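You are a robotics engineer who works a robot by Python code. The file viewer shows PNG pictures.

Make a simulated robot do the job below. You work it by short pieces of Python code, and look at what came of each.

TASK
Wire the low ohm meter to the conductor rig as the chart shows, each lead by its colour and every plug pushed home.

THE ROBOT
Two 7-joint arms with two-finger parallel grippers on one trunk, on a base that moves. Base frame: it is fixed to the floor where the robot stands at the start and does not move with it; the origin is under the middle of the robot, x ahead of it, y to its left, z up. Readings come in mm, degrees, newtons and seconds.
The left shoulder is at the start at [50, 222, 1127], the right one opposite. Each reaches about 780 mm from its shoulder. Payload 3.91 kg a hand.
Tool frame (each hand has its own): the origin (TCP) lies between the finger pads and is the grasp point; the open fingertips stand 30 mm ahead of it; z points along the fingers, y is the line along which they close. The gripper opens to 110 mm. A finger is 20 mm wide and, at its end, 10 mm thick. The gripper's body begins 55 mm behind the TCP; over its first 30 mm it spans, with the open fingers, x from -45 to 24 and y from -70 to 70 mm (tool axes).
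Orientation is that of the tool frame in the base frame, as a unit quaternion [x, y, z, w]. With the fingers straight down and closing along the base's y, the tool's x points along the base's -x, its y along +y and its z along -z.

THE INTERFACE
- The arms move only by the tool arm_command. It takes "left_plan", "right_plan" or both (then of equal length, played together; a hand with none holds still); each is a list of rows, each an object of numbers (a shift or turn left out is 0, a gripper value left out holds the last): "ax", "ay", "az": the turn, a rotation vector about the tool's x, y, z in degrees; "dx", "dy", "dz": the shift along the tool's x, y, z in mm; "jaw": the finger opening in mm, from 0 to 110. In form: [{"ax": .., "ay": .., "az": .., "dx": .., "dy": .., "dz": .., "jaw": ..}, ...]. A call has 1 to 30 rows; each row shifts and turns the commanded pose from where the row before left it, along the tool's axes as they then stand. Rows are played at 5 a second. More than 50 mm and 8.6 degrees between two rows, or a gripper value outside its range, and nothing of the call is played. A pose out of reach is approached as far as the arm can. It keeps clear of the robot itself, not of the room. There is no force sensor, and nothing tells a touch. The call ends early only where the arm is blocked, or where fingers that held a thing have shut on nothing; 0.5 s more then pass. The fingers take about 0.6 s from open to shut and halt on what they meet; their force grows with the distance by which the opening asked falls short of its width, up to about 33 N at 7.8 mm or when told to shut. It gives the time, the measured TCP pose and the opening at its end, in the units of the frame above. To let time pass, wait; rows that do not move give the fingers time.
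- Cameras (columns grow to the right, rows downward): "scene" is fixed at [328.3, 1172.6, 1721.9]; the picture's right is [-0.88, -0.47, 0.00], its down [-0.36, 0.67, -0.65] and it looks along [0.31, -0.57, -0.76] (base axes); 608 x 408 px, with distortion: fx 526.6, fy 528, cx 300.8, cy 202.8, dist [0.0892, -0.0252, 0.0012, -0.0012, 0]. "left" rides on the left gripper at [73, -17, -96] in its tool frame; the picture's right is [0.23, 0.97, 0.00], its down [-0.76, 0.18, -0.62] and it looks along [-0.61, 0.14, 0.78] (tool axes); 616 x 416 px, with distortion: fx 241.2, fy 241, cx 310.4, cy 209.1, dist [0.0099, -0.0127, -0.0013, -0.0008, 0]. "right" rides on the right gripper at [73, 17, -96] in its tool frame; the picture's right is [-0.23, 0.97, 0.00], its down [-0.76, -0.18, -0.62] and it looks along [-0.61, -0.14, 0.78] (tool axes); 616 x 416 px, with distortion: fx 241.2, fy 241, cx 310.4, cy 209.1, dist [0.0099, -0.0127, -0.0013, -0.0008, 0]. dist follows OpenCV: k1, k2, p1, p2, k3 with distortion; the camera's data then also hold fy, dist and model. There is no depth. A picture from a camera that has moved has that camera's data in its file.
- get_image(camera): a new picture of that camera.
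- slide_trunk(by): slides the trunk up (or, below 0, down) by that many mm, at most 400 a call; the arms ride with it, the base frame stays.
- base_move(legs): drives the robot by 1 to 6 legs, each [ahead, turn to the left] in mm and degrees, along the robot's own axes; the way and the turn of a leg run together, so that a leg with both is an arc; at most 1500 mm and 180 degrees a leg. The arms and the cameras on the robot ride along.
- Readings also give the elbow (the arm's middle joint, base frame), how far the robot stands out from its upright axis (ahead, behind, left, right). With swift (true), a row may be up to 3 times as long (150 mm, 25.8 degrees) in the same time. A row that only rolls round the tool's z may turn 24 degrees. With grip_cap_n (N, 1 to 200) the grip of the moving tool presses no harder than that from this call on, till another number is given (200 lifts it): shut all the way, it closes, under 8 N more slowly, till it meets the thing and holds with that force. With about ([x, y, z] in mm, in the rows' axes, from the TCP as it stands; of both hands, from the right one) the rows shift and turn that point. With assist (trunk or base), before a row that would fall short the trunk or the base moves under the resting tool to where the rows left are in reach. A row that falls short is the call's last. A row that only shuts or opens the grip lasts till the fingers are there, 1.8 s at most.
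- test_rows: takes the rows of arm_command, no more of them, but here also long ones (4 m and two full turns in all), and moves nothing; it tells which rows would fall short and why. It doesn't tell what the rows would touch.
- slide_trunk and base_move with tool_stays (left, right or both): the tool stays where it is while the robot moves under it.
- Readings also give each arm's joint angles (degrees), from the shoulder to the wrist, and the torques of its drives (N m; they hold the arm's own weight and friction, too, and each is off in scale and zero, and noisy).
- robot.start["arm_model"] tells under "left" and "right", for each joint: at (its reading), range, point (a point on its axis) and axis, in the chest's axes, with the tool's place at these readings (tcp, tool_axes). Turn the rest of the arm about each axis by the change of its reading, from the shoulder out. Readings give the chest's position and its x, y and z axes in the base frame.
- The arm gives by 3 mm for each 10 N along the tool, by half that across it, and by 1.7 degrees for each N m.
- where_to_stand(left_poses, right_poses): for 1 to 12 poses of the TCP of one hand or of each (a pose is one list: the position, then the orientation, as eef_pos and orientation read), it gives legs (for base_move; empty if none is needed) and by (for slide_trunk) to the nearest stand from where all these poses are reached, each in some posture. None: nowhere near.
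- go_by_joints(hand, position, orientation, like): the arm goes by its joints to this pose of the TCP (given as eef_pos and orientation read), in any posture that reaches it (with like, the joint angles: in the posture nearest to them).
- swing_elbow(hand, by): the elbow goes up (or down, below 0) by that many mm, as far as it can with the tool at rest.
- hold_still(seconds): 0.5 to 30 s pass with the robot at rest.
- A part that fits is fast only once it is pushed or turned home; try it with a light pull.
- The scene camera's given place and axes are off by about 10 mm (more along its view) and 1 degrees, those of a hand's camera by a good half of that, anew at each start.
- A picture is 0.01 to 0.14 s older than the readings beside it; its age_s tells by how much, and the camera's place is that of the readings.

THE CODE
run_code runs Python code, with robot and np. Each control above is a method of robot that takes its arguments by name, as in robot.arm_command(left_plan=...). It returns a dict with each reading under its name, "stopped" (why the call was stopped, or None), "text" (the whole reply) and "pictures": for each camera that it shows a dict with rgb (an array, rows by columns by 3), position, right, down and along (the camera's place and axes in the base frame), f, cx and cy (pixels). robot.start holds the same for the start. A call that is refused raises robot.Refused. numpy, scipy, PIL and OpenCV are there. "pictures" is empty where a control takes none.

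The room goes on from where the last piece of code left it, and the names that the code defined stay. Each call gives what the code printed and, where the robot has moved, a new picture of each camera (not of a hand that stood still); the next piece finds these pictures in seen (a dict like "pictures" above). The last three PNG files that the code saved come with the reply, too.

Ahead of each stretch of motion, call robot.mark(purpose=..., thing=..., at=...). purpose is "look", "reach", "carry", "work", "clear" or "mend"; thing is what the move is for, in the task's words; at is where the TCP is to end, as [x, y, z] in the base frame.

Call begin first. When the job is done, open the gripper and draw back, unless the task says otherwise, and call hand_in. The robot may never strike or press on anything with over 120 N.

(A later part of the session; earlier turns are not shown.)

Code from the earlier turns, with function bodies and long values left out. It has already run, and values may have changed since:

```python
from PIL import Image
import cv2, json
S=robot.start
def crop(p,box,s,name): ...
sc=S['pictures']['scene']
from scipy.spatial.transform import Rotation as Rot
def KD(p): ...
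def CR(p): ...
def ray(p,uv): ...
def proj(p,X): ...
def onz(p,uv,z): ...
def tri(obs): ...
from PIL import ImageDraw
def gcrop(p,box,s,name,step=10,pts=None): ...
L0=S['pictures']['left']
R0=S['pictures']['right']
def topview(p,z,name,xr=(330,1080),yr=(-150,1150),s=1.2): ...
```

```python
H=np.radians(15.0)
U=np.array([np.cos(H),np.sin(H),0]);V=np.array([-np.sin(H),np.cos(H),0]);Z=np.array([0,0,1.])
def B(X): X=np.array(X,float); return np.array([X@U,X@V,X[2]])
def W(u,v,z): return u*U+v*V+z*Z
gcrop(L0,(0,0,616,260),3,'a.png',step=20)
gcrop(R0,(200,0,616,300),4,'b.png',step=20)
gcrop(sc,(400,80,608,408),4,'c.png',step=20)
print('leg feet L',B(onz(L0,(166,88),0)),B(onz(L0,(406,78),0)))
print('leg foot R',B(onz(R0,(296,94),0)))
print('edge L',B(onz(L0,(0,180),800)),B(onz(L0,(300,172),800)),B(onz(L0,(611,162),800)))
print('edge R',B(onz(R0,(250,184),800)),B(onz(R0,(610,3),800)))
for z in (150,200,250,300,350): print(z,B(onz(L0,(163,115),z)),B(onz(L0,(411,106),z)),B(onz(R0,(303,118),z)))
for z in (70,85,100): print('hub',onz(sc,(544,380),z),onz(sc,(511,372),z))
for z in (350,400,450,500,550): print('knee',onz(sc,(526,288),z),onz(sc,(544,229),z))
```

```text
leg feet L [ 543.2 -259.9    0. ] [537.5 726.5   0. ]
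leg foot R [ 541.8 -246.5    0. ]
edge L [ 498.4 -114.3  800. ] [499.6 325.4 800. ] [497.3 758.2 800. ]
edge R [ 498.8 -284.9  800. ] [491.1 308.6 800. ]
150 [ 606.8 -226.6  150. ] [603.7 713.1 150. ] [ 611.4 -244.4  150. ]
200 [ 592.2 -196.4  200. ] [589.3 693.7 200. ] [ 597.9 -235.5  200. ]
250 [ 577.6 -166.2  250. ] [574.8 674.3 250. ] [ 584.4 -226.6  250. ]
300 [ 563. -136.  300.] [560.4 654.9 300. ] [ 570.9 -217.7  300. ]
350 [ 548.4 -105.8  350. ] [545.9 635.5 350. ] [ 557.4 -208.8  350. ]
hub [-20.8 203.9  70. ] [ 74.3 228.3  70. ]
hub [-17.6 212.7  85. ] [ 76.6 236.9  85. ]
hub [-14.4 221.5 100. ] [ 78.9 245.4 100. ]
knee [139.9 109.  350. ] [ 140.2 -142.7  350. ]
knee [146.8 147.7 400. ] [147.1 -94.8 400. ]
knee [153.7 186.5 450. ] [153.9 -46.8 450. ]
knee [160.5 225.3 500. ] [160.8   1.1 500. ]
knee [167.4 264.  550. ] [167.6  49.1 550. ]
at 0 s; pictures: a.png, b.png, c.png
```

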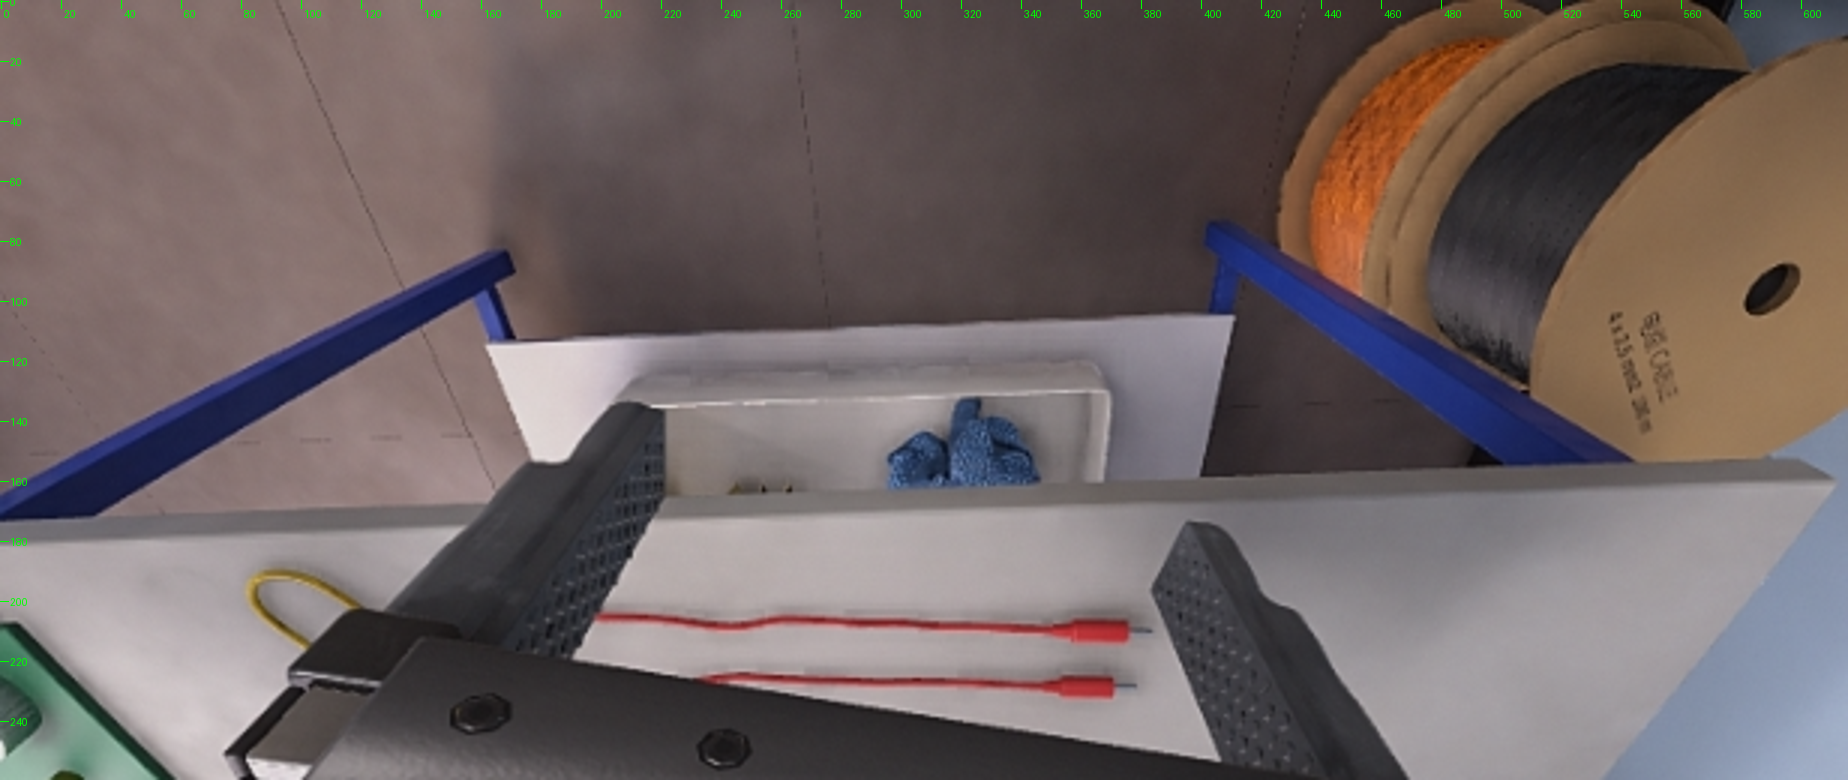

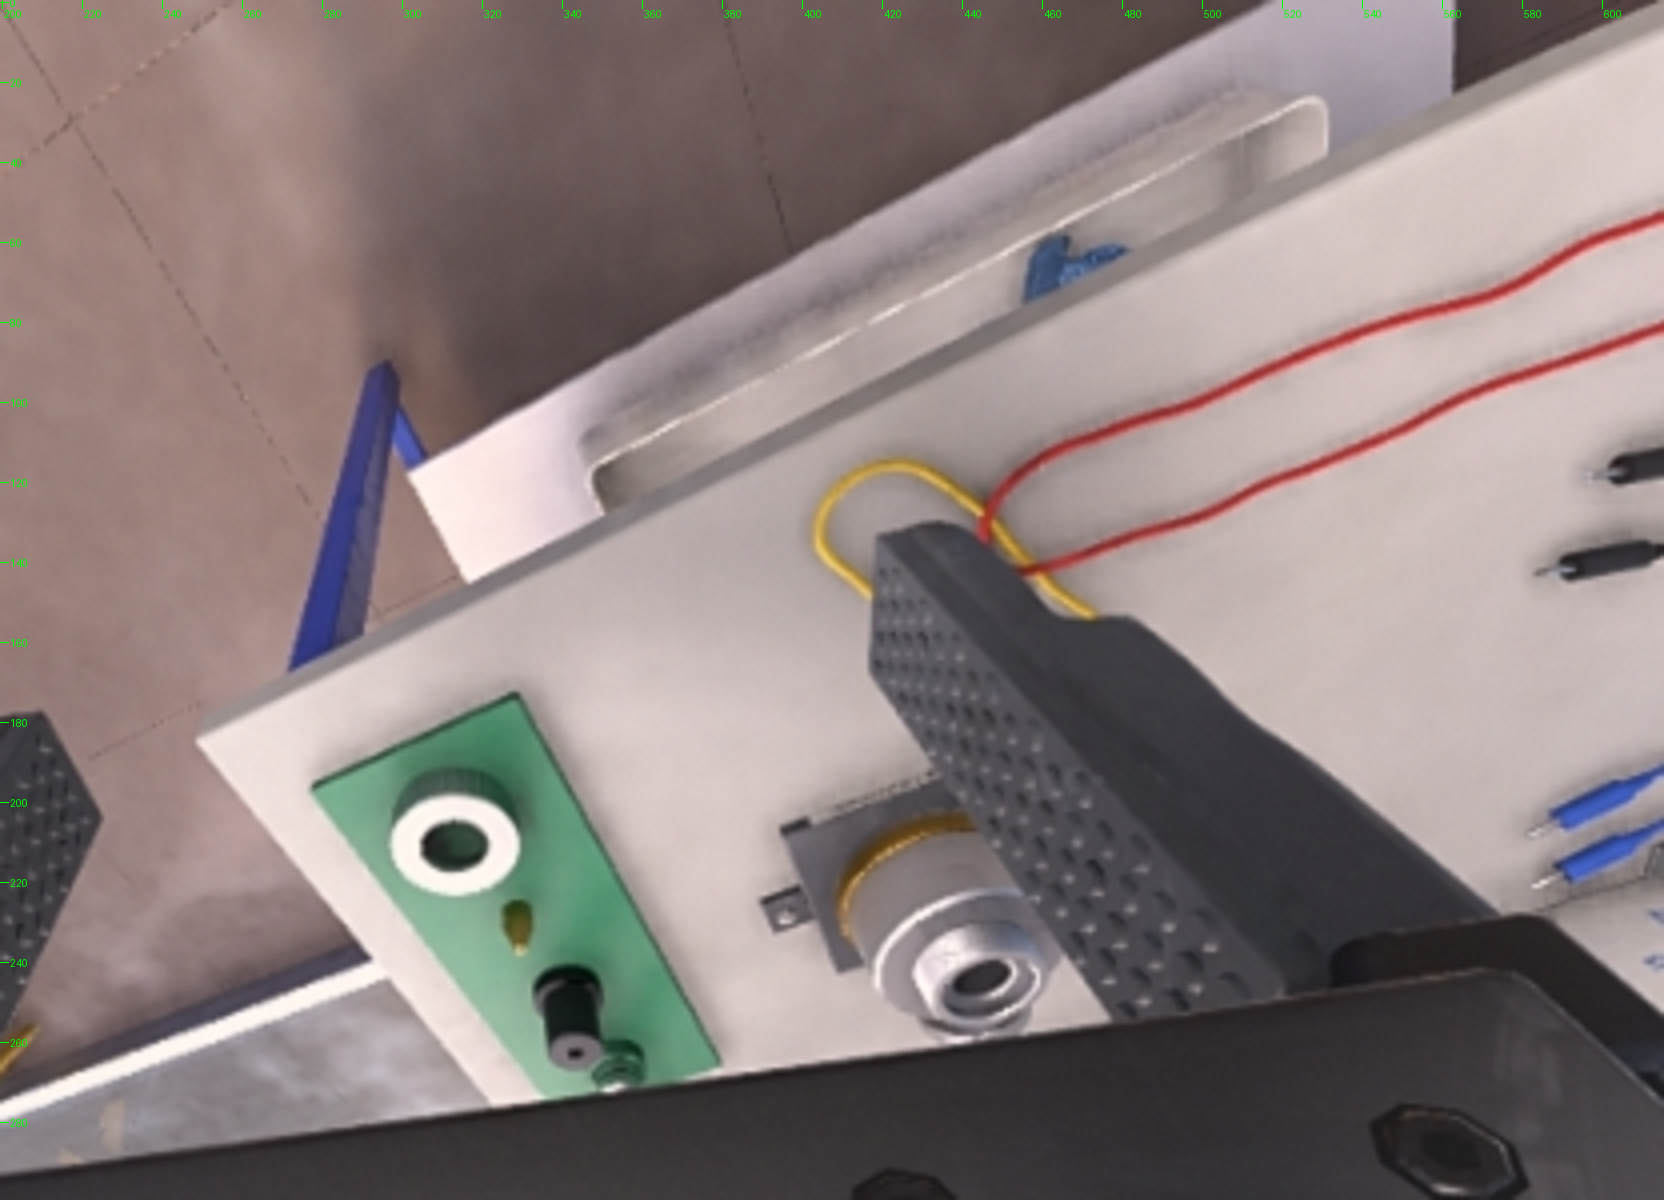

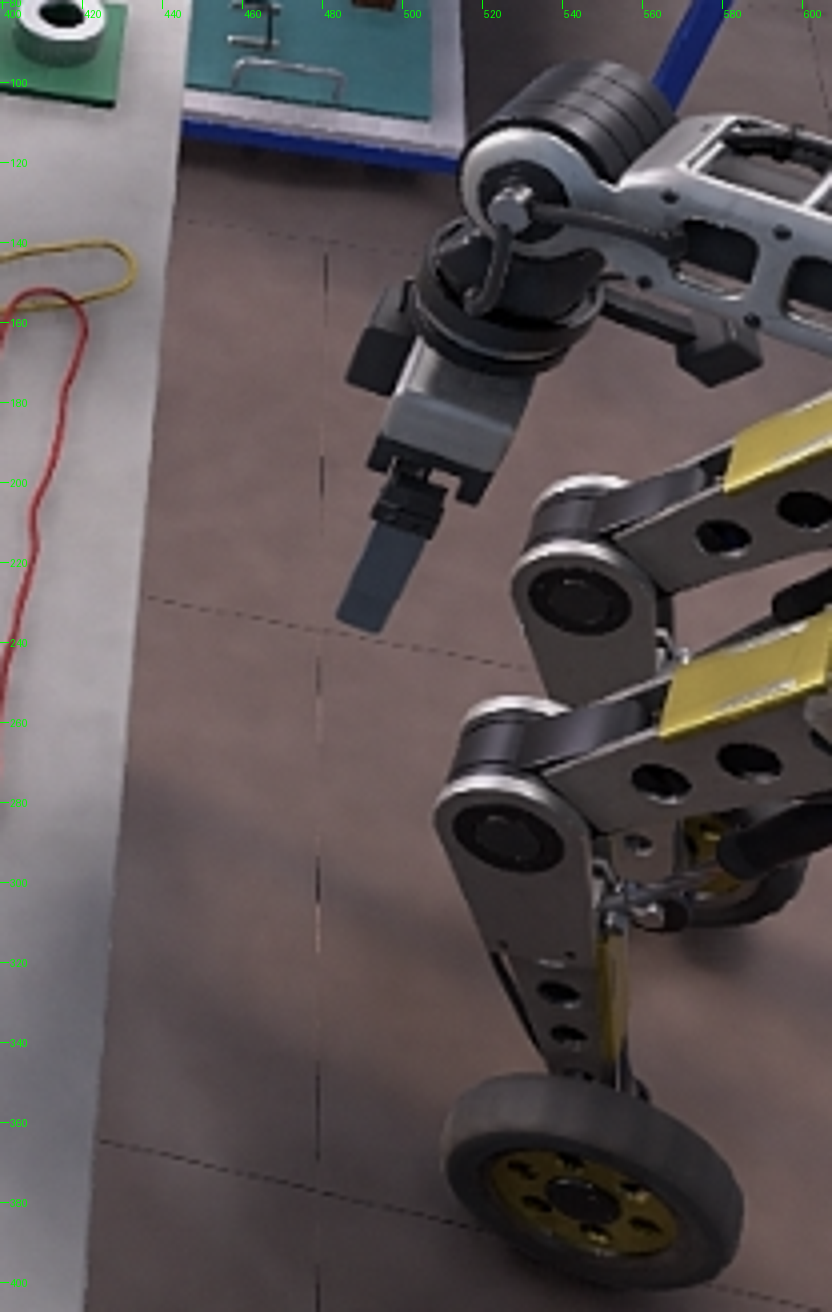

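```python
print('wall base',B(onz(L0,(578,10),0)),B(onz(L0,(580,1),0)))
print('reel',B(onz(L0,(427,75),0)))
for z in (400,500,600,700): print(z,B(onz(L0,(511,125),z)),B(onz(L0,(591,96),z)))
AM=S['arm_model']
def fk(side,q):
    m=AM[side]; R=np.eye(3);t=np.zeros(3);pts=[]
    for i in range(7):
        a=np.array(m['axis'][i]);a=a/np.linalg.norm(a);p=np.array(m['point'][i])
        pts.append(R@p+t)
        Ri=Rot.from_rotvec(a*np.radians(q[i]-m['at'][i])).as_matrix()
        t=R@(p-Ri@p)+t;R=R@Ri
    return R@np.array(m['tcp'])+t,R@np.array(m['tool_axes']).T,pts
from scipy.optimize import least_squares
def ik(side,p,R,q0):
    rg=np.array(AM[side]['range'])
    def f(q):
        pp,RR,_=fk(side,q)
        return np.r_[pp-p,200*Rot.from_matrix(RR.T@R).as_rotvec(),0.01*(q-q0)]
    r=least_squares(f,np.clip(q0,rg[:,0]+3.1,rg[:,1]-3.1),bounds=(rg[:,0]+3,rg[:,1]-3))
    return r.x,np.linalg.norm(r.fun[:6])
def Rtool(head,tilt):
    h=np.radians(head);t=np.radians(tilt)
    f=np.array([np.cos(h),np.sin(h),0]);y=np.array([-np.sin(h),np.cos(h),0])
    z=f*np.sin(t)-Z*np.cos(t);return np.array([np.cross(y,z),y,z]).T
def onu(p,uv,u):
    o,d=ray(p,uv); return o+d*(u-o@U)/(d@U)
sk=dict(Ip=(173.3,366),Im=(182.5,344.3),Vp=(190.8,323.5),Vm=(199,304),A=(215,264),B=(227.3,234.5),C=(249.8,180),D=(259.3,157))
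for n,uv in sk.items(): print(n,B(onu(sc,uv,925.5)))
print('meter top',B(onu(sc,(156.3,362.5),925.5)),B(onu(sc,(199,263.5),925.5)),'rig top',B(onu(sc,(207.5,267),925.5)))
jobs=[('b1',889,305,810,-77,'right'),('C',905,270,838,0,'right'),('b2',847,301,810,-77,'left'),('Vm',905,592,840,0,'left'),
('y1',840,206,810,22,'right'),('y1',840,206,810,22,'left'),('Vp',905,637,840,0,'right'),('Vp',905,637,840,0,'left'),('y2',859,172,810,22,'right'),('B',905,430,838,0,'right'),
('k1',695,285,810,-105,'right'),('D',905,195,838,0,'right'),('k2',657,297,810,-105,'left'),('Im',905,680,840,0,'left'),
('r1',608,422,810,88,'right'),('r1',608,422,810,88,'left'),('A',905,500,838,0,'right'),('A',905,500,838,0,'left'),('r2',570,427,810,88,'left'),('Ip',905,725,840,0,'left')]
for ch in ([300,440,1060],[330,470,1040]):
  print(ch)
  for n,u,v,z,h,s in jobs:
    R=Rtool(h,25);p=np.array([u,v,z])-26*R[:,2]-ch
    q,e=ik(s,p,R,np.array([70,40,-60,50,70,-70,0.]))
    print(n,s,q,round(e,1),fk(s,q)[2][3]+ch)
```

```text
wall base [ 325.4 1305.9    0. ] [ 298.5 1299.3    0. ]
reel [529.3 808.8   0. ]
400 [593.3 918.4 400. ] [ 516.8 1106.5  400. ]
500 [555.6 836.2 500. ] [490.  997.4 500. ]
600 [517.8 754.1 600. ] [463.2 888.2 600. ]
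700 [480.  671.9 700. ] [436.4 779.1 700. ]
Ip [925.5 719.  835.7]
Im [925.5 677.9 834.9]
Vp [925.5 637.4 836.7]
Vm [925.5 595.8 836.2]
A [925.5 505.4 839.4]
B [925.5 429.2 838.8]
C [925.5 268.  838.2]
D [925.5 190.3 837.7]
meter top [925.5 749.9 917.7] [925.5 561.6 921.9] rig top [925.5 535.9 873. ]
[300, 440, 1060]
b1 right [  74.3    3.2  -66.7   48.6   40.4 -106.5  113.4] 0.0 [639.1 219.4 986.9]
C right [ 70.1  30.7 -64.   82.3  53.  -84.6  44.5] 0.0 [602.3  81.3 978.3]
b2 left [ 73.8  -7.8 -68.5  48.   73.2 -73.4 -26.8] 0.0 [632.8 603.1 985.6]
Vm left [ 70.7  28.2 -64.5  81.6  52.3 -85.4  46. ] 0.0 [608.6 786.9 978.8]
y1 right [ 61.7  51.7 -62.1  98.8  65.2 -73.8  20.5] 0.0 [529.1  -4.8 974.4]
y1 left [ 81.4 -20.  -90.   53.1  56.  -75.2  96. ] 77.0 [ 619.8  541.6 1019.3]
Vp right [ 85.8 -20.  -90.   40.6  63.4 -67.   64. ] 49.2 [ 622.1  338.3 1040.2]
Vp left [ 69.9  34.3 -63.2  83.1  54.5 -83.8  41.9] 0.0 [593.4 815.1 980.3]
y2 right [ 62.5  52.7 -61.4  92.1  68.4 -72.1  12.9] 0.0 [526.7  -8.3 978.8]
B right [ 74.6   6.1 -69.3  66.9  47.5 -86.3  54.7] 0.0 [639.  204.7 987.6]
k1 right [  80.8   27.5  -88.6   97.3   81.2 -112.   169. ] 27.8 [ 619.8   98.1 1017. ]
D right [ 68.9  40.2 -62.   83.   57.1 -81.3  36.7] 0.0 [576.   39.2 982.8]
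k2 left [ 68.1   4.1 -76.3  92.3  77.4 -78.7 -21.8] 0.0 [628.6 664.3 953.2]
Im left [ 69.2  39.6 -62.   83.2  57.  -81.8  37.3] 0.0 [578.2 838.4 983.2]
r1 right [ 62.   38.  -73.6 130.   72.5 -77.5  -1.2] 0.0 [570.2  49.6 949.5]
r1 left [  82.3   -5.9  -93.5   85.7   86.9 -112.   169. ] 57.1 [ 641.2  611.7 1019.3]
A right [ 77.6  -7.1 -71.8  52.2  47.4 -83.3  55.7] 0.0 [ 637.6  273.2 1003.4]
A left [ 72.9  14.4 -67.5  74.   48.6 -86.8  52.4] 0.0 [632.2 718.2 981.2]
r2 left [  81.2   -5.1  -93.5   90.5   89.  -112.   169. ] 79.4 [ 641.   615.6 1013.8]
Ip left [ 68.6  44.6 -61.   81.9  59.8 -79.5  31.8] 0.0 [562.5 858.6 987.3]
[330, 470, 1040]
b1 right [  75.    14.3  -70.2   66.8   48.3 -112.   119.6] 0.0 [664.7 192.4 970.5]
C right [ 69.6  38.6 -61.9  92.4  56.  -87.8  45.7] 0.0 [611.6  76.  963.9]
b2 left [ 75.   -9.4 -69.9  53.9  72.4 -74.8 -18.8] 0.0 [662.5 625.1 971.3]
Vm left [ 71.5  27.1 -64.3  89.2  52.2 -91.4  52.7] 0.0 [641.9 811.8 961.7]
y1 right [ 61.6  60.3 -60.7 106.   69.6 -74.1  19.9] 0.0 [527.5  -2.2 971.6]
y1 left [ 83.8 -20.  -90.   58.9  58.3 -76.  100.5] 90.7 [ 651.3  571.6 1010.7]
Vp right [ 89.1 -20.  -90.   42.9  66.4 -75.   65.3] 18.0 [ 652.8  368.3 1035.7]
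Vp left [ 70.5  33.9 -62.8  91.5  54.4 -89.6  48.9] 0.0 [625.4 843.2 962.8]
y2 right [ 62.2  61.2 -60.   99.   72.7 -72.5  12.1] 0.0 [525.   -4.5 974.8]
B right [ 73.5  14.  -67.2  81.3  48.9 -92.5  58. ] 0.0 [663.3 193.5 964.3]
k1 right [  83.9   36.3  -89.   107.6   85.2 -112.   169. ] 36.2 [ 630.1   87.5 1013.6]
D right [ 68.3  48.2 -60.   91.6  60.6 -83.5  37. ] 0.0 [579.9  37.4 971.4]
k2 left [ 70.2  -1.2 -77.   93.3  76.9 -79.6 -14.9] 0.0 [661.1 666.4 943.6]
Im left [ 69.6  39.9 -61.5  92.5  56.7 -87.5  44.6] 0.0 [607.9 869.8 965.6]
r1 right [ 62.5  45.2 -70.8 139.1  76.  -78.5   1.1] 0.0 [580.9  49.9 942.9]
r1 left [ 128.9  -20.  -124.1   96.2  137.   -68.7  169. ] 31.9 [ 600.4  574.8 1203.3]
A right [ 76.    2.  -69.6  70.4  47.4 -91.4  60.6] 0.0 [670.9 256.1 974.5]
A left [ 73.8  12.4 -67.5  80.   48.6 -92.5  58.5] 0.0 [665.2 737.9 965.3]
r2 left [ 135.3  -20.  -123.1  104.2  142.9  -62.4  169. ] 42.1 [ 580.6  574.6 1227. ]
Ip left [ 68.9  45.8 -60.4  92.2  59.4 -85.   39.5] 0.0 [588.8 893.5 969.9]
at 0 s; pictures: none, as the robot has not moved
```

```python
def Rz(d): return Rot.from_euler('z',d,degrees=True).as_matrix()
JR=[('y1',840,206,810,22),('Vp',905,637,836,0),('y2',859,172,810,22),('B',905,430,838,0),('r1',608,422,810,88),('r2',570,427,810,88),('r2u',570,427,880,88),('A',905,505,838,0),('Ip',905,720,836,0),('Ip0',850,720,850,0)]
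JL=[('b1',889,305,810,-77),('C',905,268,838,0),('b2',847,301,810,-77),('Vm',905,596,836,0),('k1',695,285,810,-105),('D',905,190,838,0),('D0',850,190,850,0),('k2',657,297,810,-105),('Im',905,678,836,0)]
def ev(side,J,ch,hd,tilt=22):
    print(side,ch,hd)
    for n,u,v,z,h in J:
        R=Rtool(h,tilt);p=Rz(-hd)@(np.array([u,v,z])-26*R[:,2]-ch)
        q,e=ik(side,p,Rz(-hd)@R,np.array([70,40,-60,50,70,-70,0.]))
        print('  ',n,q,round(e,1),Rz(hd)@fk(side,q)[2][3]+ch)
for ch in ([270,455,1090],[290,455,1127]):
    ev('right',JR,ch,30);ev('left',JL,ch,-30)
```

```text
right [270, 455, 1090] 30
   y1 [ 60.5 100.8 -80.6 110.4  79.2 -49.1  23. ] 0.0 [ 546.3   16.2 1110.9]
   Vp [ 73.4  14.9 -67.2  57.1  46.1 -87.5  67.1] 0.0 [ 698.2  378.  1013.9]
   y2 [ 61.1 101.1 -81.5 102.9  85.9 -47.9  12.7] 0.0 [ 544.6   15.4 1111.1]
   B [ 60.6  52.9 -58.8  94.4  53.2 -88.5  64.4] 0.0 [ 688.   177.6 1004.2]
   r1 [ 45.3  80.7 -66.3 141.   73.5 -60.9   0.2] 21.7 [ 615.3   62.1 1049.4]
   r2 [ 42.5  75.8 -64.7 141.   74.  -64.4   2.1] 45.7 [ 624.9   75.3 1029. ]
   r2u [ 62.3  74.9 -62.9 141.   94.5 -76.8   3.6] 57.2 [ 642.    86.7 1054.1]
   A [ 64.5  39.5 -60.7  85.3  48.8 -91.6  66.8] 0.0 [704.1 245.9 995.2]
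   Ip [ 83.4 -13.5 -74.3   7.8  54.3 -71.9  54.4] 3.2 [ 626.1  505.5 1062.6]
   Ip0 [ 77.5  -0.1 -70.3  46.2  46.3 -88.5  72.4] 0.0 [ 667.7  450.2 1032.4]
left [270, 455, 1090] -30
   b1 [ 67.5  31.8 -64.2  66.3  74.  -73.1 -18.5] 0.0 [708.1 622.  997.6]
   C [ 74.   13.8 -67.4  55.6  46.3 -87.3  66.9] 0.0 [ 697.1  526.3 1016.5]
   b2 [ 65.6  35.1 -65.8  78.7  72.  -73.3  -8.9] 0.0 [705.7 640.4 992.4]
   Vm [ 57.7  73.7 -61.5 100.8  62.6 -76.7  57.3] 0.0 [ 642.8  820.5 1044.4]
   k1 [ 62.9  36.6 -70.2 102.4  74.9 -75.7 -14.6] 0.0 [701.1 650.1 981.9]
   D [ 83.6 -13.5 -73.8   7.9  53.8 -72.1  54.4] 3.1 [ 626.2  404.3 1063.6]
   D0 [ 77.5  -0.1 -70.3  46.2  46.3 -88.5  72.4] 0.0 [ 667.7  459.7 1032.4]
   k2 [ 61.6  38.6 -71.7 111.4  72.2 -75.7  -7.3] 0.0 [698.8 661.5 979.5]
   Im [ 59.2  86.2 -67.6 100.   70.3 -66.7  48.1] 0.0 [ 604.   860.3 1077.1]
right [290, 455, 1127] 30
   y1 [ 57.  100.7 -85.5 112.4  72.7 -41.8  28.7] 0.0 [ 567.2   16.6 1147.9]
   Vp [ 68.2  15.5 -67.1  61.4  42.9 -86.5  70.7] 0.0 [ 712.4  370.9 1026.1]
   y2 [ 57.4 101.3 -86.1 105.2  81.4 -40.   17.1] 0.0 [ 564.5   15.5 1149.2]
   B [ 54.8  53.5 -59.2  97.8  49.9 -85.6  68.2] 0.0 [ 699.1  170.  1025.6]
   r1 [ 35.7  78.1 -67.8 141.   61.  -56.8   4.3] 21.9 [ 633.5   64.9 1067.1]
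   r2 [ 31.   73.  -65.7 141.   59.7 -59.9   5.7] 44.0 [ 636.7   76.  1042. ]
   r2u [ 50.9  72.8 -63.6 141.   84.9 -72.4   3.5] 66.6 [ 659.3   89.4 1067.8]
   A [ 58.9  39.9 -60.8  88.8  45.5 -89.6  70.2] 0.0 [ 715.1  238.9 1011.6]
   Ip [ 77.4  -8.1 -73.8  22.   49.2 -74.2  62.8] 0.0 [ 661.7  483.4 1068.7]
   Ip0 [ 72.4   0.6 -70.5  50.8  42.9 -87.8  76.3] 0.0 [ 684.2  444.1 1043.5]
left [290, 455, 1127] -30
   b1 [ 63.2  32.8 -65.9  70.2  71.9 -69.  -15.5] 0.0 [ 721.6  630.9 1017.1]
   C [ 68.8  14.5 -67.4  60.1  43.1 -86.3  70.6] 0.0 [ 711.7  533.7 1028.5]
   b2 [ 61.4  35.6 -67.6  81.7  69.  -69.2  -6.1] 0.0 [ 718.9  646.8 1012.8]
   Vm [ 53.   75.  -64.  104.2  59.2 -71.5  62.3] 0.0 [ 655.8  826.9 1077.2]
   k1 [ 59.1  36.2 -73.3 103.8  70.1 -71.7 -12.4] 0.0 [ 714.   651.8 1002.6]
   D [ 77.5  -7.9 -73.7  22.4  49.2 -74.5  62.9] 0.0 [ 662.4  427.1 1069.4]
   D0 [ 72.4   0.6 -70.5  50.8  42.9 -87.8  76.3] 0.0 [ 684.2  465.8 1043.5]
   k2 [ 57.6  37.8 -75.  112.3  66.4 -72.   -5.1] 0.0 [711.  661.7 999. ]
   Im [ 55.7  87.6 -71.8 103.4  66.6 -60.3  53.4] 0.0 [ 618.2  864.6 1114.5]
at 0 s; pictures: none, as the robot has not moved
```

```python
def zero_axes(side):
    m=AM[side]; R=np.eye(3);t=np.zeros(3);ax=[];pts=[]
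    for i in range(7):
        a=np.array(m['axis'][i]);a=a/np.linalg.norm(a);p=np.array(m['point'][i])
        pts.append(R@p+t);ax.append(R@a)
        Ri=Rot.from_rotvec(a*np.radians(-m['at'][i])).as_matrix()
        t=R@(p-Ri@p)+t;R=R@Ri
    return np.array(ax),np.array(pts),R@np.array(m['tcp'])+t,R@np.array(m['tool_axes']).T
for s in('left','right'): print(*zero_axes(s),sep='\n')
```

```text
[[ 0. -1.  0.]
 [ 1.  0.  0.]
 [-0. -0.  1.]
 [-0. -1.  0.]
 [-0. -0.  1.]
 [-0. -1. -0.]
 [ 0. -0.  1.]]
[[  50.   157.8    0. ]
 [  50.   222.2    0. ]
 [  50.   222.2  -89.3]
 [  70.   222.2 -297.7]
 [  50.1  222.2 -389.8]
 [  50.   222.2 -585.7]
 [  50.   222.2 -640.7]]
[  50.   222.3 -775.7]
[[-1.  0. -0.]
 [ 0.  1.  0.]
 [ 0.  0. -1.]]
[[ 0. -1.  0.]
 [-1.  0.  0.]
 [-0. -0. -1.]
 [ 0. -1.  0.]
 [-0. -0. -1.]
 [-0. -1. -0.]
 [-0.  0. -1.]]
[[  50.  -157.8    0. ]
 [  50.  -222.2    0. ]
 [  50.  -222.3  -89.2]
 [  70.  -222.4 -297.6]
 [  49.9 -222.3 -389.8]
 [  49.9 -222.3 -585.7]
 [  49.9 -222.3 -640.7]]
[  49.9 -222.3 -775.7]
[[-1.  0. -0.]
 [ 0.  1.  0.]
 [ 0.  0. -1.]]
at 0 s; pictures: none, as the robot has not moved
```

```python
RG=np.array(AM['left']['range'])
T0=np.diag([-1.,1,-1]);MY=np.diag([1.,-1,1])
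def aik(side,p,R,n=36):
    # all swivels; mirrored to left
    if side=='right': p=MY@p;R=MY@R@MY
    w=p-190*R[:,2]-np.array([50,222.2,0]);d=np.linalg.norm(w)
    l1=np.hypot(20,297.7);l2=np.hypot(20,288);off=np.arctan2(20,297.7)+np.arctan2(20,288)
    c=(d*d-l1*l1-l2*l2)/(2*l1*l2)
    if abs(c)>1: return None
    q4=np.arccos(c)+off
    R4=Rot.from_rotvec([0,-q4,0]);w0=np.array([20,0,-297.7])+R4.apply([-20,0,-288])
    ax=np.cross(w0,w);Ra=Rot.from_rotvec(ax/np.linalg.norm(ax)*np.arccos(np.clip(w0@w/d/d,-1,1)))
    Rs=Rot.from_rotvec(np.outer(np.linspace(0,2*np.pi,n,endpoint=False),w/d))*Ra
    e=Rs.as_euler('YXZ',degrees=True)
    qa=np.c_[-e[:,0],e[:,1],e[:,2]]
    wrap=lambda a:(a+180)%360-180
    qb=np.c_[wrap(qa[:,0]+180),wrap(180-qa[:,1]),wrap(qa[:,2]+180)]
    Rw=(Rs*R4).inv()*Rot.from_matrix(R@T0)
    e=Rw.as_euler('ZYZ',degrees=True)
    qw=np.c_[e[:,0],-e[:,1],e[:,2]]
    Q=np.r_[np.c_[qa,np.full(n,np.degrees(q4)),qw],np.c_[qb,np.full(n,np.degrees(q4)),qw]]
    E=Rs.apply([20,0,-297.7])+[50,222.2,0];E=np.r_[E,E]
    mg=np.minimum(Q-RG[:,0],RG[:,1]-Q);mg[:,3]=np.minimum(Q[:,3]-25,144-Q[:,3]+4)
    if side=='right':E=E@MY
    return Q,E,mg.min(1)
def marg(side,pose,ch,hd,tilt=22,ret=False):
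    u,v,z,h=pose
    R=Rtool(h-hd,tilt);p=Rz(-hd)@(np.array([u,v,z])-ch)-26*R[:,2]
    r=aik(side,p,R)
    if r is None: return -99
    Q,E,m=r;m=np.where((E[:,2]+ch[2]>930)&(E[:,2]<110),m,-99);i=m.argmax()
    return (m[i],Q[i],E[i]) if ret else m[i]
PR={'bC':[(889,305,810,-77),(905,268,838,0),(860,268,845,0)],'bV':[(847,301,810,-77),(905,596,836,0),(860,596,845,0)],
'yV':[(840,206,810,22),(905,637,836,0),(860,637,845,0)],'yB':[(859,172,810,22),(905,430,838,0)],
'kD':[(695,285,810,-105),(905,190,838,0),(860,190,845,0)],'kI':[(657,297,810,-105),(905,678,836,0),(860,678,845,0)],
'rA':[(570,427,810,88),(905,505,838,0)],'rI':[(608,422,810,88),(905,720,836,0),(860,720,845,0)]}
import warnings;warnings.filterwarnings('ignore')
res=[]
for u in (280,310):
  for v in range(340,600,40):
    for hd in range(-30,41,10):
      for z in (1127,1180):
        ch=np.array([u,v,z]);o={}
        for k,ps in PR.items():
            o[k]=[int(min(marg(s,p,ch,hd) for p in ps)) for s in('left','right')]
        res.append((u,v,hd,z,o))
res.sort(key=lambda r:-sum(min(max(x),10) for x in r[4].values()))
for r in res[:14]: print(r)
```

```text
(280, 340, -30, 1180, {'bC': [43, -99], 'bV': [40, -99], 'yV': [39, -99], 'yB': [32, -99], 'kD': [35, -99], 'kI': [27, -99], 'rA': [14, -99], 'rI': [17, -99]})
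(280, 340, -20, 1127, {'bC': [41, -99], 'bV': [43, -99], 'yV': [29, -99], 'yB': [19, -99], 'kD': [24, -7], 'kI': [30, -99], 'rA': [15, -99], 'rI': [13, -99]})
(280, 380, -30, 1127, {'bC': [37, -99], 'bV': [35, -99], 'yV': [34, -99], 'yB': [24, -99], 'kD': [30, -99], 'kI': [26, -99], 'rA': [14, -99], 'rI': [19, -99]})
(280, 380, -30, 1180, {'bC': [41, -99], 'bV': [39, -99], 'yV': [34, -99], 'yB': [16, -99], 'kD': [25, -99], 'kI': [31, -99], 'rA': [20, -99], 'rI': [20, -99]})
(310, 340, -30, 1180, {'bC': [40, -99], 'bV': [34, -99], 'yV': [36, -99], 'yB': [36, -99], 'kD': [29, -99], 'kI': [22, -99], 'rA': [11, -99], 'rI': [16, -99]})
(310, 340, -20, 1127, {'bC': [41, -99], 'bV': [36, -99], 'yV': [31, -99], 'yB': [22, -99], 'kD': [31, 5], 'kI': [24, -99], 'rA': [12, -99], 'rI': [17, -99]})
(310, 340, -20, 1180, {'bC': [40, -99], 'bV': [40, -99], 'yV': [29, -99], 'yB': [20, -99], 'kD': [29, 5], 'kI': [30, -99], 'rA': [18, -99], 'rI': [19, -99]})
(310, 380, -30, 1127, {'bC': [37, -99], 'bV': [28, -99], 'yV': [30, -99], 'yB': [30, -99], 'kD': [29, -99], 'kI': [21, -99], 'rA': [11, -99], 'rI': [16, -99]})
(310, 380, -30, 1180, {'bC': [38, -99], 'bV': [32, -99], 'yV': [34, -99], 'yB': [27, -99], 'kD': [34, -99], 'kI': [26, -99], 'rA': [17, -99], 'rI': [22, -99]})
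(310, 380, -20, 1127, {'bC': [38, -99], 'bV': [34, -99], 'yV': [22, -99], 'yB': [11, -99], 'kD': [21, 5], 'kI': [29, -99], 'rA': [18, -99], 'rI': [20, -99]})
(310, 420, -30, 1127, {'bC': [39, -99], 'bV': [27, -99], 'yV': [28, -99], 'yB': [17, -99], 'kD': [27, -99], 'kI': [26, -99], 'rA': [18, -99], 'rI': [23, -99]})
(280, 340, -20, 1180, {'bC': [38, -99], 'bV': [47, -99], 'yV': [27, -99], 'yB': [9, -99], 'kD': [17, -99], 'kI': [35, -99], 'rA': [21, -99], 'rI': [14, -99]})
(280, 340, -30, 1127, {'bC': [39, -99], 'bV': [37, -99], 'yV': [35, -99], 'yB': [35, -99], 'kD': [30, -99], 'kI': [21, -99], 'rA': [8, -99], 'rI': [13, -99]})
(310, 420, -30, 1180, {'bC': [40, -99], 'bV': [31, -99], 'yV': [27, -99], 'yB': [6, -99], 'kD': [21, -99], 'kI': [32, -99], 'rA': [24, -99], 'rI': [26, -99]})
at 0 s; pictures: none, as the robot has not moved
```

```python
for ch,hd in (([290,360,1127],-25),([280,380,1160],-25)):
  print(ch,hd)
  for k,ps in PR.items():
    for p in ps[:2]:
        m,q,e=marg('left',p,np.array(ch),hd,ret=True);print(k,round(m),q,Rz(hd)@e+ch)
```

```text
[290, 360, 1127] -25
bC 52 [ 69.1  42.7 -78.9  77.2  83.5 -62.7 -20.5] [ 706.2  618.  1048. ]
bC 41 [ 83.7  27.4 -97.   75.5  65.  -73.7  79. ] [ 725.7  533.6 1094.4]
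bV 56 [ 75.7  46.6 -91.2  88.9  84.  -56.5 -10.1] [ 707.1  634.2 1072.3]
bV 48 [ 63.8  80.6 -77.6  99.5  66.5 -62.4  50.1] [ 608.8  777.1 1101. ]
yV 33 [  82.1   10.8 -100.8   67.5   65.9  -82.1  108.9] [ 710.   449.8 1082.4]
yV 51 [ 66.   85.3 -81.4  97.4  70.5 -58.2  43.7] [ 591.4  790.2 1111.9]
yB 25 [ 76.1   2.2 -89.   50.8  56.9 -84.6  99. ] [ 688.1  410.2 1055.8]
yB 44 [ 80.9  56.4 -94.5  96.6  62.3 -70.7  71.7] [ 691.4  679.6 1096.9]
kD 35 [ 46.6  44.4 -60.3 113.   69.5 -77.5 -21.8] [666.2 645.9 979.7]
kD 31 [ 71.6  10.1 -72.4  56.3  46.6 -83.3  69.2] [ 700.   450.7 1039.3]
kI 26 [ 32.6  41.4 -47.7 121.7  61.8 -86.2 -20.2] [632.  650.9 938.1]
kI 54 [ -6.4  83.3  -4.1  94.2  70.2 -61.3  33.9] [ 568.4  801.4 1088.6]
rA 14 [  84.    34.9 -113.1  134.1   80.2  -92.9 -145.1] [ 723.6  574.3 1092.7]
rA 45 [  86.4   68.1 -102.2  100.3   65.2  -64.3   65.1] [ 659.5  729.6 1114.6]
rI 19 [  96.1   33.3 -123.4  128.6   85.3  -82.9 -152.8] [ 725.9  567.  1143.5]
rI 54 [ 29.   92.8 -48.8  89.8  81.9 -50.2  28. ] [ 565.8  805.4 1133. ]
[280, 380, 1160] -25
bC 43 [ 54.5  32.3 -55.4  68.2  67.6 -70.8 -27. ] [ 678.7  599.2 1018. ]
bC 41 [ 79.4  21.6 -96.1  65.6  63.  -70.5  76.4] [ 710.4  524.7 1105.4]
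bV 56 [ 71.8  40.8 -90.4  80.8  82.9 -54.1 -12.5] [ 700.2  627.2 1085.3]
bV 53 [ 60.   74.9 -77.2  95.1  62.8 -60.1  52.6] [ 616.2  779.9 1115.7]
yV 28 [ 72.8   4.8 -90.6  54.8  55.  -82.5 102. ] [ 679.7  444.6 1071.7]
yV 54 [ 59.2  79.7 -77.9  93.6  66.6 -56.   46.8] [ 600.1  795.2 1126.4]
yB 6 [ 59.5 -15.5 -31.7  31.1  -1.7 -84.7  77.4] [ 610.8  371.8 1030.4]
yB 47 [ 75.9  51.  -92.9  90.   59.4 -68.2  72. ] [ 689.8  675.4 1109.7]
kD 42 [ 55.2  42.6 -75.  105.5  71.3 -66.9 -21.6] [ 673.8  648.  1031.6]
kD 16 [ 59.4  -6.  -34.3  41.4   9.1 -82.7  52. ] [ 639.1  411.2 1024.1]
kI 34 [ 41.2  42.  -62.  114.3  62.5 -75.3 -19.2] [643.4 661.1 990.9]
kI 57 [ 60.4  83.7 -80.9  90.9  71.5 -51.9  40. ] [ 586.   806.6 1136.9]
rA 22 [  78.3   31.8 -112.5  126.3   75.9  -92.4 -148.2] [ 710.6  580.4 1099.2]
rA 49 [ 78.8  62.7 -98.1  94.7  62.  -62.2  66.7] [ 663.8  728.  1127.3]
rI 17 [  89.6   30.  -122.2  120.8   82.   -82.5 -154.7] [ 717.2  569.2 1147.3]
rI 60 [  5.4  82.6 -20.8  87.   72.1 -54.7  29.5] [ 564.3  817.3 1116.3]
at 0 s; pictures: none, as the robot has not moved
```

```python
for u,v in ((300,380),(300,400),(300,420),(280,420),(260,440)):
  for z in (1127,1180):
    ch=np.array([u,v,z])
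    print(u,v,z,'L',[int(min(marg('left',p,ch,-30) for p in PR[k])) for k in list(PR)[:6]])
    for hd in (0,10,20,30,40):
        print('   R',hd,[int(marg('right',p,ch,hd)) for k in ('rA','rI') for p in PR[k]])
```

```text
300 380 1127 L [37, 30, 32, 29, 31, 22]
   R 0 [23, -99, 29, -99, -99]
   R 10 [16, 17, 21, -99, -99]
   R 20 [9, 36, 13, -99, -99]
   R 30 [2, 39, 6, -99, -99]
   R 40 [-4, 41, 0, -99, 11]
300 380 1180 L [39, 34, 35, 23, 32, 28]
   R 0 [29, -99, 35, -99, -99]
   R 10 [22, 12, 27, -99, -99]
   R 20 [15, 33, 19, -99, -99]
   R 30 [9, 44, 12, -99, -99]
   R 40 [3, 42, 6, -99, 1]
300 400 1127 L [39, 29, 31, 23, 31, 25]
   R 0 [21, -3, 27, -99, -99]
   R 10 [13, 22, 19, -99, -99]
   R 20 [6, 39, 11, -99, -99]
   R 30 [0, 40, 4, -99, -99]
   R 40 [-6, 39, -2, 1, 22]
300 400 1180 L [39, 34, 31, 14, 25, 30]
   R 0 [26, -99, 32, -99, -99]
   R 10 [19, 19, 24, -99, -99]
   R 20 [13, 38, 17, -99, -99]
   R 30 [6, 45, 10, -99, -99]
   R 40 [1, 41, 5, -99, 15]
300 420 1127 L [40, 29, 29, 13, 23, 28]
   R 0 [18, 7, 25, -99, -99]
   R 10 [11, 27, 17, -99, -99]
   R 20 [4, 42, 9, -99, -99]
   R 30 [-2, 41, 2, -99, 6]
   R 40 [-8, 37, -4, 15, 30]
300 420 1180 L [40, 33, 27, 0, 17, 33]
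   R 0 [24, -2, 30, -99, -99]
   R 10 [17, 24, 22, -99, -99]
   R 20 [10, 42, 15, -99, -99]
   R 30 [5, 46, 9, -99, -7]
   R 40 [0, 42, 3, 6, 25]
280 420 1127 L [40, 34, 28, 2, 15, 31]
   R 0 [22, -99, 28, -99, -99]
   R 10 [14, 23, 20, -99, -99]
   R 20 [6, 41, 12, -99, -99]
   R 30 [0, 43, 5, -99, -12]
   R 40 [-6, 39, -1, 5, 25]
280 420 1180 L [36, 38, 21, -99, 6, 37]
   R 0 [27, -99, 34, -99, -99]
   R 10 [20, 16, 26, -99, -99]
   R 20 [13, 36, 18, -99, -99]
   R 30 [7, 46, 11, -99, -99]
   R 40 [2, 44, 6, -13, 19]
260 440 1127 L [29, 39, 11, -99, -99, 38]
   R 0 [23, -99, 31, -99, -99]
   R 10 [15, 19, 22, -99, -99]
   R 20 [8, 38, 14, -99, -99]
   R 30 [1, 44, 7, -99, -3]
   R 40 [-4, 42, 1, 6, 27]
260 440 1180 L [23, 43, -1, -99, -99, 43]
   R 0 [29, -99, 36, -99, -99]
   R 10 [21, 12, 28, -99, -99]
   R 20 [14, 33, 20, -99, -99]
   R 30 [8, 45, 13, -99, -99]
   R 40 [3, 47, 8, -7, 21]
at 0 s; pictures: none, as the robot has not moved
```

```python
def marg2(side,pose,ch,hd,tilt=22):
    u,v,z,h=pose
    R=Rtool(h-hd,tilt);p=Rz(-hd)@(np.array([u,v,z])-ch)-26*R[:,2]
    r=aik(side,p,R,72)
    if r is None: return -99,None,None
    Q,E,m=r;m=np.where((E[:,2]+ch[2]>900)&(E[:,2]<160)&(Q[:,6]>0),m,-99);i=m.argmax()
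    return (int(m[i]),Q[i],Rz(hd)@E[i]+ch)
for u,v in ((300,340),(300,380),(270,340),(270,300)):
  for z in (1127,1190):
    ch=np.array([u,v,z])
    for hd in (-20,-10,0,10,20):
        print(u,v,z,hd,[int(min(marg('left',p,ch,hd) for p in PR[k])) for k in list(PR)[:6]],[marg2('left',p,ch,hd)[0] for k in ('rA','rI') for p in PR[k][:2]],*marg2('left',PR['rA'][0],ch,hd)[1:])
```

```text
300 340 1127 -20 [41, 38, 30, 21, 30, 26] [-16, 48, -17, 60] [ -20.9  -39.8  -17.5  134.7  -71.1 -111.2   80.9] [297.5 369.8 910.1]
300 340 1127 -10 [29, 46, 14, 0, 8, 35] [-15, 47, -15, 54] [ -19.   -38.9  -24.   127.4  -71.3 -111.8   80.5] [298.7 369.6 906.9]
300 340 1127 0 [10, 32, -5, -99, -99, 44] [-15, 48, -2, 43] [ -17.6  -38.9  -29.9  119.9  -70.7 -111.7   80.1] [298.5 367.6 906.8]
300 340 1127 10 [-99, 13, -99, -99, -99, 32] [-6, 36, -1, 27] [ 130.2  -29.3 -140.8  112.6  126.6  -40.6  175.2] [ 538.2  448.3 1278.7]
300 340 1127 20 [-99, -99, -99, -99, -99, 9] [-1, 15, 3, -99] [  64.6   -1.3  -93.5  105.4   62.5 -115.9  174. ] [531.9 632.4 998.5]
300 340 1190 -20 [41, 43, 28, 17, 24, 33] [-1, 53, -1, 56] [ -20.1  -21.3  -17.8  127.3  -50.7 -116.    99.1] [312. 451. 925.]
300 340 1190 -10 [27, 43, 10, -99, -9, 41] [-1, 53, -1, 48] [ -15.9  -21.4  -24.6  120.4  -51.3 -116.3   97.6] [311.1 445.4 921.4]
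300 340 1190 0 [1, 27, -99, -99, -99, 41] [0, 45, -1, 36] [ -12.4  -22.5  -30.9  113.4  -51.2 -115.7   96.2] [308.5 438.6 921.6]
300 340 1190 10 [-99, 1, -99, -99, -99, 25] [-1, 29, 1, 19] [  -9.9  -24.5  -36.8  106.2  -50.9 -114.3   94.7] [304.4 430.2 925.2]
300 340 1190 20 [-99, -99, -99, -99, -99, -7] [3, 4, 7, -99] [  56.    -0.5  -96.6   99.2   51.4 -111.6  168.9] [ 509.2  628.7 1021.7]
300 380 1127 -20 [38, 37, 22, 7, 17, 31] [-15, 46, -16, 56] [ -18.4  -38.5  -22.8  128.2  -71.2 -115.6   88.4] [306.3 410.6 904.6]
300 380 1127 -10 [20, 42, 2, -99, -99, 40] [-15, 47, -4, 55] [ -16.8  -38.4  -28.8  120.7  -70.7 -115.6   88.1] [306.1 409.1 904.4]
300 380 1127 0 [-13, 25, -99, -99, -99, 37] [-7, 47, -3, 47] [ 130.4  -28.8 -141.7  113.3  132.   -39.9  179.6] [ 554.4  447.9 1280.1]
300 380 1127 10 [-99, 3, -99, -99, -99, 25] [-6, 30, -3, 32] [ 125.2  -29.4 -135.3  106.   124.2  -49.3  178.4] [ 549.4  488.6 1260.7]
300 380 1127 20 [-99, -99, -99, -99, -99, 13] [-2, 10, 1, 8] [  61.8   -8.8  -92.5   99.    60.6 -118.   174.3] [534.1 632.1 988.8]
300 380 1190 -20 [35, 42, 18, -99, 6, 37] [-1, 52, -2, 61] [ -17.5  -24.8  -21.8  121.2  -53.6 -116.5  103.3] [319.  469.6 929.6]
300 380 1190 -10 [15, 37, -99, -99, -99, 46] [-2, 50, -3, 52] [ -14.3  -25.5  -28.1  114.1  -53.9 -116.1  102. ] [316.4 463.9 929.2]
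300 380 1190 0 [-99, 19, -99, -99, -99, 36] [-3, 43, -2, 41] [  -9.5  -23.8  -36.   106.9  -49.6 -118.1  103.5] [322.  471.3 923.4]
300 380 1190 10 [-99, -99, -99, -99, -99, 24] [-2, 26, 1, 25] [  49.     1.1  -89.9   99.8   47.  -117.6  173.9] [534.6 632.6 994.5]
300 380 1190 20 [-99, -99, -99, -99, -99, 2] [1, -2, 6, -99] [  53.3   -7.8  -95.8   92.8   49.6 -113.3  169. ] [ 510.6  629.2 1013.8]
270 340 1127 -20 [40, 46, 29, 14, 19, 32] [-17, 48, -17, 53] [ -12.3  -40.4  -10.3  130.9  -70.3 -111.5   77.9] [299.1 357.4 903.7]
270 340 1127 -10 [22, 40, 10, -99, -99, 41] [-17, 49, -7, 44] [ -11.2  -40.1  -17.6  123.   -70.3 -111.8   78.6] [299.3 361.1 903.7]
270 340 1127 0 [-99, 22, -99, -99, -99, 35] [-2, 40, -1, 30] [ 130.3  -25.1 -149.3  115.   131.3  -35.9  173. ] [ 533.3  426.5 1285.5]
270 340 1127 10 [-99, -99, -99, -99, -99, 16] [-2, 21, 2, 9] [ 125.7  -25.5 -141.9  107.   124.2  -45.6  171.8] [ 524.6  469.2 1267.9]
270 340 1127 20 [-99, -99, -99, -99, -99, -99] [1, -99, 7, -99] [  69.2   -2.5  -95.    99.2   65.2 -111.2  170.1] [ 512.2  629.4 1020.1]
270 340 1190 -20 [33, 47, 25, 0, 9, 38] [-1, 55, -1, 47] [ -13.8  -21.7  -13.3  123.7  -49.5 -116.6   96.4] [310.3 440.4 918.3]
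270 340 1190 -10 [11, 32, -1, -99, -99, 43] [-1, 48, 0, 38] [  -9.8  -22.3  -20.6  116.3  -50.  -116.4   95.8] [309.3 437.5 918. ]
270 340 1190 0 [-99, 10, -99, -99, -99, 29] [0, 33, 1, 23] [  -6.7  -24.   -27.1  108.6  -50.  -115.3   95. ] [306.5 432.8 921.5]
270 340 1190 10 [-99, -99, -99, -99, -99, 5] [0, 12, 5, -99] [  56.2    7.8  -92.6  100.8   52.5 -111.4  171.3] [ 520.1  630.7 1023.6]
270 340 1190 20 [-99, -99, -99, -99, -99, -99] [5, -99, 10, -99] [  60.8   -2.4  -98.2   92.9   55.2 -106.9  166.1] [ 494.   623.5 1042.7]
270 300 1127 -20 [40, 48, 35, 28, 32, 28] [-19, 52, -13, 47] [ -12.1  -42.4   -2.5  136.3  -69.2 -107.1   69.7] [299.3 311.6 908.3]
270 300 1127 -10 [28, 45, 20, 5, 8, 37] [-13, 52, -6, 38] [  41.9   33.6  -68.   128.5   53.6 -128.5  179.6] [559.3 626.  939.9]
270 300 1127 0 [0, 28, 0, -99, -99, 31] [-7, 41, -2, 24] [  58.3   25.7  -83.7  120.6   61.1 -119.2  179.3] [556.8 633.4 983.5]
270 300 1127 10 [-99, 1, -99, -99, -99, 9] [0, 23, 3, -99] [ 127.3  -22.4 -146.5  112.5  121.2  -40.6  171.4] [ 524.4  445.  1278.1]
270 300 1127 20 [-99, -99, -99, -99, -99, -99] [3, -99, 8, -99] [  71.8    4.8  -96.5  104.5   66.2 -108.7  168.7] [ 504.9  627.2 1031.6]
270 300 1190 -20 [37, 51, 34, 21, 25, 34] [0, 56, 0, 41] [ -16.5  -23.    -6.1  128.7  -49.3 -112.5   88.6] [297.6 400.5 922.4]
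270 300 1190 -10 [19, 37, 17, -99, -9, 38] [0, 49, 0, 31] [ -12.3  -22.7  -14.1  121.6  -50.5 -113.    88.1] [298.4 399.4 919.4]
270 300 1190 0 [-99, 18, -99, -99, -99, 24] [0, 35, 3, 15] [  -8.7  -23.6  -21.2  114.   -50.9 -112.5   87.6] [297.5 396.4 920.4]
270 300 1190 10 [-99, -99, -99, -99, -99, -6] [2, 14, 7, -99] [  53.7   15.4  -89.3  106.2   49.2 -112.5  167.3] [ 502.4  627.4 1017.2]
270 300 1190 20 [-99, -99, -99, -99, -99, -99] [7, -99, 11, -99] [  59.6    5.1  -95.7   98.3   52.4 -107.8  162.8] [ 479.4  619.8 1037.2]
at 0 s; pictures: none, as the robot has not moved
```

```python
def pose(r,side): return np.array(r[side+'_eef_pos'],float),Rot.from_quat(r[side+'_orientation']).as_matrix()
def nomcam(side):
    s=1 if side=='left' else -1
    M=np.array([[s*.2268,.9739,0],[-.7620,s*.1775,-.6228],[-.6066,s*.1413,.7823]]).T
    u,_,vt=np.linalg.svd(M)
    return np.array([73,-17.*s,-96]),u@vt
CAM={s:nomcam(s) for s in('left','right')}
def mkcam(p0,t,R): 
    q=dict(p0);q['position']=np.array(t);q['right'],q['down'],q['along']=R.T;return q
def toolcam(side,p0): return mkcam(p0,*CAM[side])
for s,p,n in(('left',L0,'a.png'),('right',R0,'b.png')):
    tc=toolcam(s,p)
    P=[[x,y,z] for y in(-55,55) for x in(10,-10) for z in (30,0)]+[[10,-65,30],[10,65,30]]
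    uv=proj(tc,P);print(uv.tolist())
    gcrop(p,(160,110,470,250),6,n,pts=uv)
    pp,RR=pose(S,s);print(RR.T@(p['position']-pp),np.degrees(Rot.from_matrix(CAM[s][1].T@RR.T@CR(p)).as_rotvec()))
```

```text
[[215.92469861388787, 140.57840539498812], [195.39757616799986, 167.52936483688933], [216.32847391513604, 172.0634859862079], [197.94014665570614, 202.4094640032158], [402.08986770135505, 180.00586089862713], [419.49038263009317, 210.96965277945955], [388.1798017384681, 205.34639622326543], [401.62493784351454, 237.89901209579136], [196.71535929007862, 136.48151185019407], [417.06719183352027, 183.14956679983416]]
[ 72.3 -16.6 -93.9] [-0.   0.1 -0.1]
[[218.53744192523322, 179.970585636108], [201.0729457994032, 210.97244826666363], [232.49975271255408, 205.34255876289362], [219.0039224223617, 237.9339154466836], [404.66795156785986, 140.6636503625764], [425.12960383881057, 167.59227533572397], [404.2873277505665, 172.1094072014546], [422.60925024800235, 202.41929466065824], [203.50225724952787, 183.11299968612897], [423.7947311821581, 136.59009935158207]]
[ 75.4  16.5 -95.1] [ 0.   0.1 -0. ]
at 0 s; pictures: a.png, b.png
```

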